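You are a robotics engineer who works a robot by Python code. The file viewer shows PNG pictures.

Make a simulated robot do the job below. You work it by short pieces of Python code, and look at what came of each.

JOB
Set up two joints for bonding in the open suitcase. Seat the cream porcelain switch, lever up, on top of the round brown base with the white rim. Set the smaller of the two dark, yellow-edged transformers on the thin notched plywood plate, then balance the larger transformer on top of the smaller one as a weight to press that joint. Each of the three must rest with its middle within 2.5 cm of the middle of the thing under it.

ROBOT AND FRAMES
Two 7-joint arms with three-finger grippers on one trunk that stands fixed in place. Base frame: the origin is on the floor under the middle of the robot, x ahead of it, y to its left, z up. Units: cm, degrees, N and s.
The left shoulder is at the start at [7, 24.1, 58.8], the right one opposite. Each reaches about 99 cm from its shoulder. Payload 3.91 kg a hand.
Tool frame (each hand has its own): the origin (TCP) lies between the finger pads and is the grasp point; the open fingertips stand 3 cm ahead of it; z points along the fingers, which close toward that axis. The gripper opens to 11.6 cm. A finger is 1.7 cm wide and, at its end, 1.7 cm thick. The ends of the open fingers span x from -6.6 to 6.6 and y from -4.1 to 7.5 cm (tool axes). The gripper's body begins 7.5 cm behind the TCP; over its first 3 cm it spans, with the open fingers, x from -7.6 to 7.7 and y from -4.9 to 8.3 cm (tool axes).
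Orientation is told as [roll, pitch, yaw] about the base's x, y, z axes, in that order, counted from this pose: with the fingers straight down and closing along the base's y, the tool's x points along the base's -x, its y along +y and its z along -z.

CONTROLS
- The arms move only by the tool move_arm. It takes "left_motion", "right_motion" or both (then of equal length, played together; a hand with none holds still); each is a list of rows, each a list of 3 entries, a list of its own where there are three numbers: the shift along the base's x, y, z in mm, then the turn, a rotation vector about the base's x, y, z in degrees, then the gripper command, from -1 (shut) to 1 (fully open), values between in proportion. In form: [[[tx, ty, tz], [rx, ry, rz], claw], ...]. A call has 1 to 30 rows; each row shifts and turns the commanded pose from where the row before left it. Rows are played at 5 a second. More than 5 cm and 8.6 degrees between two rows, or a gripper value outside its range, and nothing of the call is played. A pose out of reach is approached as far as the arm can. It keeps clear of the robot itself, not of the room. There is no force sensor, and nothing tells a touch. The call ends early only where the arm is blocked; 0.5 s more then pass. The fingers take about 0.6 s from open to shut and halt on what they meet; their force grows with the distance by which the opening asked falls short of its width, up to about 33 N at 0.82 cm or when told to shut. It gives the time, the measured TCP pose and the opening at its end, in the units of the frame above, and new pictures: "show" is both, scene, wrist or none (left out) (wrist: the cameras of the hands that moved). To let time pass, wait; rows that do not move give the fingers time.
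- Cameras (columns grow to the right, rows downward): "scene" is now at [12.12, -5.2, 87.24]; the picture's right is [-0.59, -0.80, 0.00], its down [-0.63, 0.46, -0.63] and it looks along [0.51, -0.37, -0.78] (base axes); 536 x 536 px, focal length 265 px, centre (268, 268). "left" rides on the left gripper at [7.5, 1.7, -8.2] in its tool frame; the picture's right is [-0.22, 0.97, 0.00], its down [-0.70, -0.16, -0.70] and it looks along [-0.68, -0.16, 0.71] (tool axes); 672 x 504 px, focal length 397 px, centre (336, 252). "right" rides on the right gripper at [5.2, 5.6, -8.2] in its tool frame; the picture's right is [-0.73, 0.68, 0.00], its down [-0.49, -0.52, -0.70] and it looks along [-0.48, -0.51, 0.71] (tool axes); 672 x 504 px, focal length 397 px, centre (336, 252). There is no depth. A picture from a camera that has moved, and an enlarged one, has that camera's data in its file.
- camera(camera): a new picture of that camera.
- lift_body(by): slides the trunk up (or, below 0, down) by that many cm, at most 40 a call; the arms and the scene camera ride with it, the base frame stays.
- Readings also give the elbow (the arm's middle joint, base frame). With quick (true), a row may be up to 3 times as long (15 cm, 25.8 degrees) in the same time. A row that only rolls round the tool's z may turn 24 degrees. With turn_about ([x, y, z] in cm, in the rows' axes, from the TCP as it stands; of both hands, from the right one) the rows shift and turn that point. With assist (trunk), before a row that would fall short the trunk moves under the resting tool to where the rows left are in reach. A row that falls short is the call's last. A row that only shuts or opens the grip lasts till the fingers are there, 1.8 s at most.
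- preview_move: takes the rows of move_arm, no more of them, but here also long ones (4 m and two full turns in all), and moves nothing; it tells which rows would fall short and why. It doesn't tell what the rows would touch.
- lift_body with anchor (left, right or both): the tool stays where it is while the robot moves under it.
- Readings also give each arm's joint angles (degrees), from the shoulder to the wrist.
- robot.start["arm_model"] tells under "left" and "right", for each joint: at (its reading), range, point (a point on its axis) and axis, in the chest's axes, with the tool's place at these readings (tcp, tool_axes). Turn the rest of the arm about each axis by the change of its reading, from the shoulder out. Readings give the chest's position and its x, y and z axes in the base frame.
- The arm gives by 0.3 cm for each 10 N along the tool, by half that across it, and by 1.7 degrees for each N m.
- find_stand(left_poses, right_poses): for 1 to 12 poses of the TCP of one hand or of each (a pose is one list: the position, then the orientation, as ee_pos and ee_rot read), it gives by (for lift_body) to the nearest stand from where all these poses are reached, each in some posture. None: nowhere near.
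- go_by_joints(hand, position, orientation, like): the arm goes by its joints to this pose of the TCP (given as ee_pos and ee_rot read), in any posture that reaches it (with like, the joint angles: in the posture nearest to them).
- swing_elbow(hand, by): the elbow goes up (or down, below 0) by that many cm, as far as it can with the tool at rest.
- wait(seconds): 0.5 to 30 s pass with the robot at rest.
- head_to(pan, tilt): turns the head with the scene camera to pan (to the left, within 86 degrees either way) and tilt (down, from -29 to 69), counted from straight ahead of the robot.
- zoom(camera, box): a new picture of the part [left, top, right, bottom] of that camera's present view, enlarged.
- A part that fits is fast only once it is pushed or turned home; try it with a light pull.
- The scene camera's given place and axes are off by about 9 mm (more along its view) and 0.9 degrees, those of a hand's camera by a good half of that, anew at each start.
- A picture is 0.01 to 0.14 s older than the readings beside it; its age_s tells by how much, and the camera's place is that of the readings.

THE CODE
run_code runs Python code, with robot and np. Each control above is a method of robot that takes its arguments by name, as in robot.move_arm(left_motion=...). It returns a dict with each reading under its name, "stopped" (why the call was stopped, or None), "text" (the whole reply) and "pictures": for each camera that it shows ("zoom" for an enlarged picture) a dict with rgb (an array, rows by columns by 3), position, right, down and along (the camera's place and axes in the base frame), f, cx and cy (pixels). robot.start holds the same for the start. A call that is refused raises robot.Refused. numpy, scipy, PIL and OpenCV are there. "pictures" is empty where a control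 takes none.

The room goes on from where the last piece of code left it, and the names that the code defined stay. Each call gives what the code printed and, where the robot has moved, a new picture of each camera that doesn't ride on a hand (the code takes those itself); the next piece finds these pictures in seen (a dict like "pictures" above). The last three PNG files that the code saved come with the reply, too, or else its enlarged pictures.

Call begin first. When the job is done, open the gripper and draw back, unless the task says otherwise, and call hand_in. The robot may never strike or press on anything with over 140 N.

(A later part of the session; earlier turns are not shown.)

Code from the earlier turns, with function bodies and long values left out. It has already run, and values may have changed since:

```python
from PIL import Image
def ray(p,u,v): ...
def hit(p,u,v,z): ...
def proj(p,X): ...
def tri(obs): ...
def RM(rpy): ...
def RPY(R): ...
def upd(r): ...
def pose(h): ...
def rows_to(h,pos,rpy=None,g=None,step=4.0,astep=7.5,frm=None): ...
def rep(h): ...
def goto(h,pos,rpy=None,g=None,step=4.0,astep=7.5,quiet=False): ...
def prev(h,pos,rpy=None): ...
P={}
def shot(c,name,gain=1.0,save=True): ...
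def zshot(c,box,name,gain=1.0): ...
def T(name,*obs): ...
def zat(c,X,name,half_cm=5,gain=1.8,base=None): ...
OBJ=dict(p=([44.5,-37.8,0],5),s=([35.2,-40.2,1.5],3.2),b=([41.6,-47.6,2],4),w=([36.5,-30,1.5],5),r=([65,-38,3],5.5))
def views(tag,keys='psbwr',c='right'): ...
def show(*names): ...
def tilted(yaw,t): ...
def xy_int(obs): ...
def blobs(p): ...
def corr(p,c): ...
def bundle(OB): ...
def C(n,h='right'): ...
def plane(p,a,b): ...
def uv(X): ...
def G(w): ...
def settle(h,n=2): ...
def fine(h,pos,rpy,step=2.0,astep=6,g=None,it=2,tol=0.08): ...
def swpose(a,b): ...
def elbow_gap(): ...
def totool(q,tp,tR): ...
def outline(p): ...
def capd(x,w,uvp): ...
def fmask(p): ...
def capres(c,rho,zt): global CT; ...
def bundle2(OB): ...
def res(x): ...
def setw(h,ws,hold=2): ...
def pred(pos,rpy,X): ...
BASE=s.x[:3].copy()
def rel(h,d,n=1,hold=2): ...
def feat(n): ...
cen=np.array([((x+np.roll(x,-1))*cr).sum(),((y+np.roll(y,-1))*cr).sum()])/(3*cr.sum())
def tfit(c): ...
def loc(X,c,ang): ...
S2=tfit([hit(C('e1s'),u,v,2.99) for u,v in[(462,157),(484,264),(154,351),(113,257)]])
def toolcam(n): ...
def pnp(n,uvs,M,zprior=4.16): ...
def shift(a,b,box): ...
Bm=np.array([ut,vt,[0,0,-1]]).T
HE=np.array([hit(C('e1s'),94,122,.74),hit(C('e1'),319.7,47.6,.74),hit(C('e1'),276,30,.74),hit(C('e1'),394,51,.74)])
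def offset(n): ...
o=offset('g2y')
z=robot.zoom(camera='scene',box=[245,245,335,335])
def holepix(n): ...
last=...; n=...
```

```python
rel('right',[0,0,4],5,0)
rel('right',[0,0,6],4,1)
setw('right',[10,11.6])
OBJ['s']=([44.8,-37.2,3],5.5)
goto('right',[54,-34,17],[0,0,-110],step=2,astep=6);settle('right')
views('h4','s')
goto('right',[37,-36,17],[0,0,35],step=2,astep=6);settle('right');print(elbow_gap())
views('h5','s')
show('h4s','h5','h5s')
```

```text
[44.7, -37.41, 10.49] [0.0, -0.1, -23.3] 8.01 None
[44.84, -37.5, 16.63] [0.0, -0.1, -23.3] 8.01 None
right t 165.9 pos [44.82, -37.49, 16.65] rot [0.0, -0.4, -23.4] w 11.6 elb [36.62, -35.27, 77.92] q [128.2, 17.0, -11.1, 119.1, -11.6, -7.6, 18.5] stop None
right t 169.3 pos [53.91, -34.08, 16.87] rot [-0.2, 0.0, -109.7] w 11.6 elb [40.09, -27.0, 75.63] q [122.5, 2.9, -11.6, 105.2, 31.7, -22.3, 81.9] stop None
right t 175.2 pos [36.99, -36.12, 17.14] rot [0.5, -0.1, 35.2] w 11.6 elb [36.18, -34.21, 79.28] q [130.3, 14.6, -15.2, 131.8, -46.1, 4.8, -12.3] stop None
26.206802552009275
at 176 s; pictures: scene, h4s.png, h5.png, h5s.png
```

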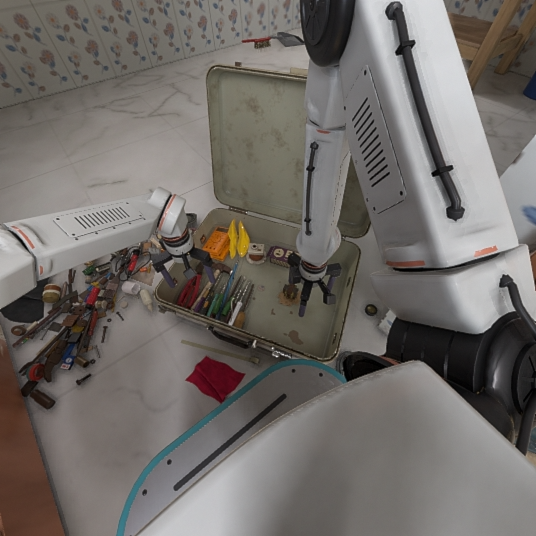

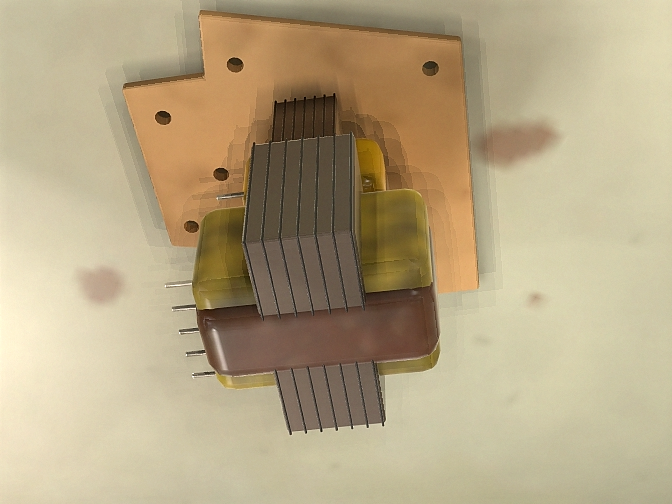

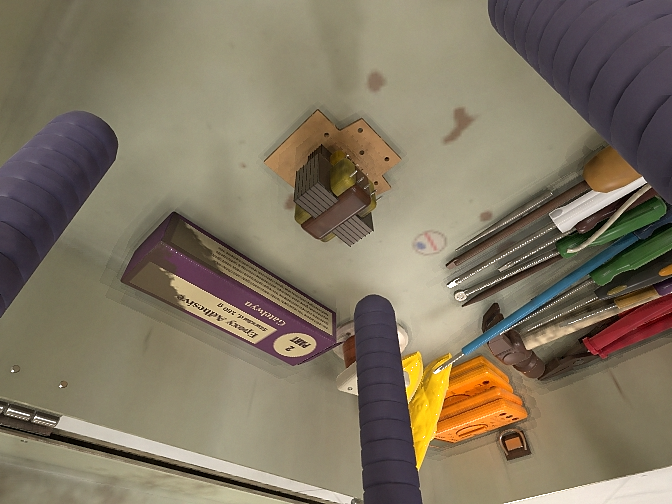

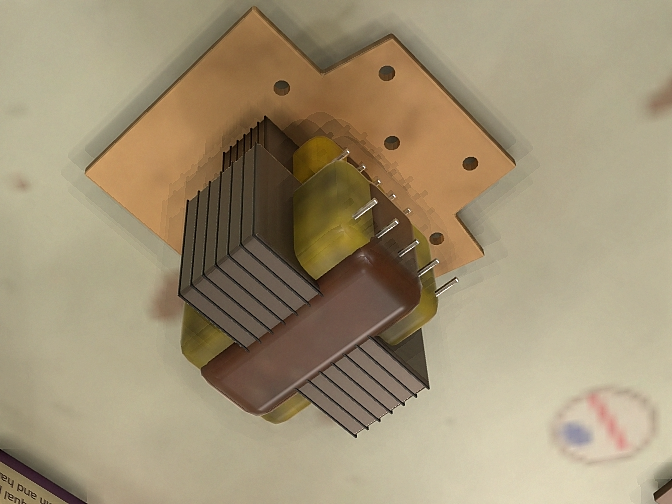

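```python
cb=[tri([(C('h4s'),*a),(C('h5s'),*b)])[0] for a,b in[((243,243),(429,387)),((290,433),(254,235)),((384,424),(179,295))]]
print(np.array(cb),'big middle',(cb[0]+cb[2])/2,'small',S2[0],'plate',cen)
goto('right',[48,-33,22],[0,0,10],step=2.5)
goto('right',[50,-30,28],[0,0,0],step=2.5);print(elbow_gap())
upd(robot.wait(seconds=6))
p=shot('right','k1',1.6)
z=robot.zoom(camera='scene',box=[220,220,340,340]);Image.fromarray(z['pictures']['zoom']['rgb']).save('z.png')
zat('right',BASE+[0,0,0.5],'k1r',5.5,base=p)
```

```text
[[ 46.6  -35.23   6.1 ]
 [ 42.26 -37.8    6.08]
 [ 43.25 -39.5    6.08]] big middle [ 44.92 -37.36   6.09] small [ 44.8  -37.2    2.99] plate [ 44.89 -37.34]
right t 177.2 pos [47.77, -32.91, 21.88] rot [-0.1, 0.4, 10.1] w 11.6 elb [34.39, -33.98, 81.55] q [135.2, 15.2, -4.9, 119.6, -23.8, -18.4, 7.7] stop None
right t 178.2 pos [50.05, -30.08, 28.13] rot [0.0, -0.3, -0.2] w 11.6 elb [31.27, -32.26, 85.36] q [143.2, 12.6, -2.3, 119.8, -15.4, -27.1, 18.1] stop None
24.96358347673667
at 184 s; pictures: scene, k1.png, z.png, k1r.png
```

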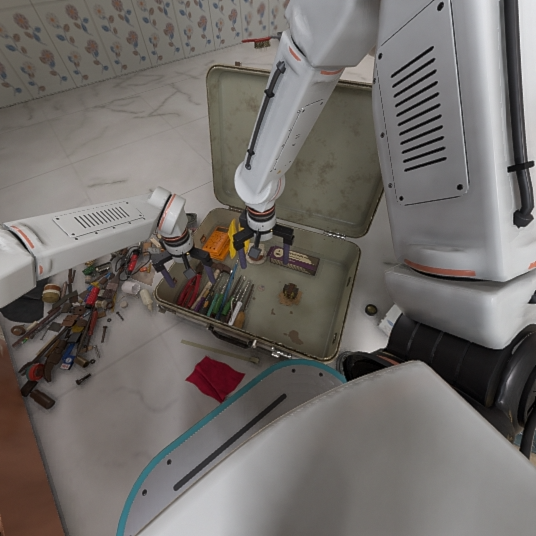

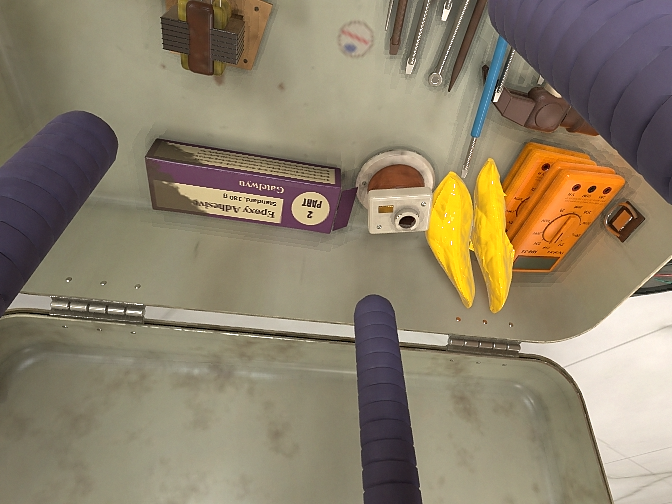

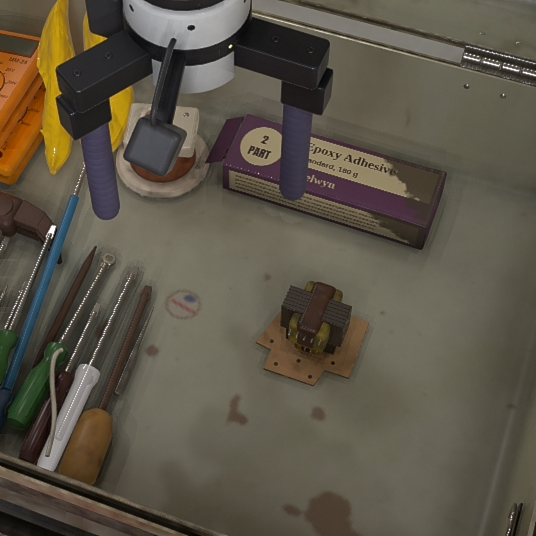

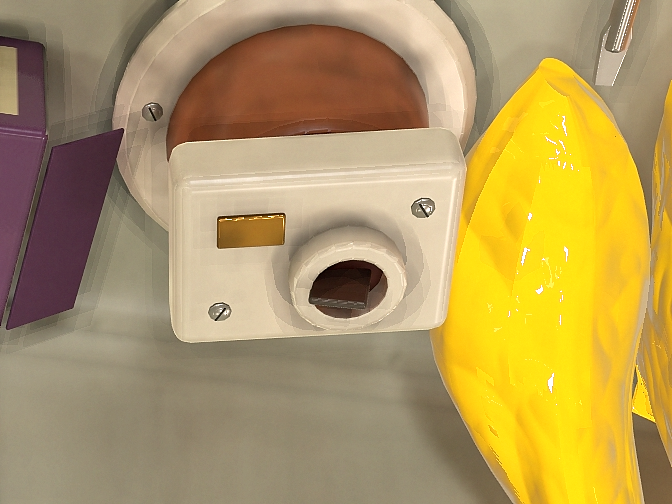

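Request:
hand_in()

```text
Handed in.
```

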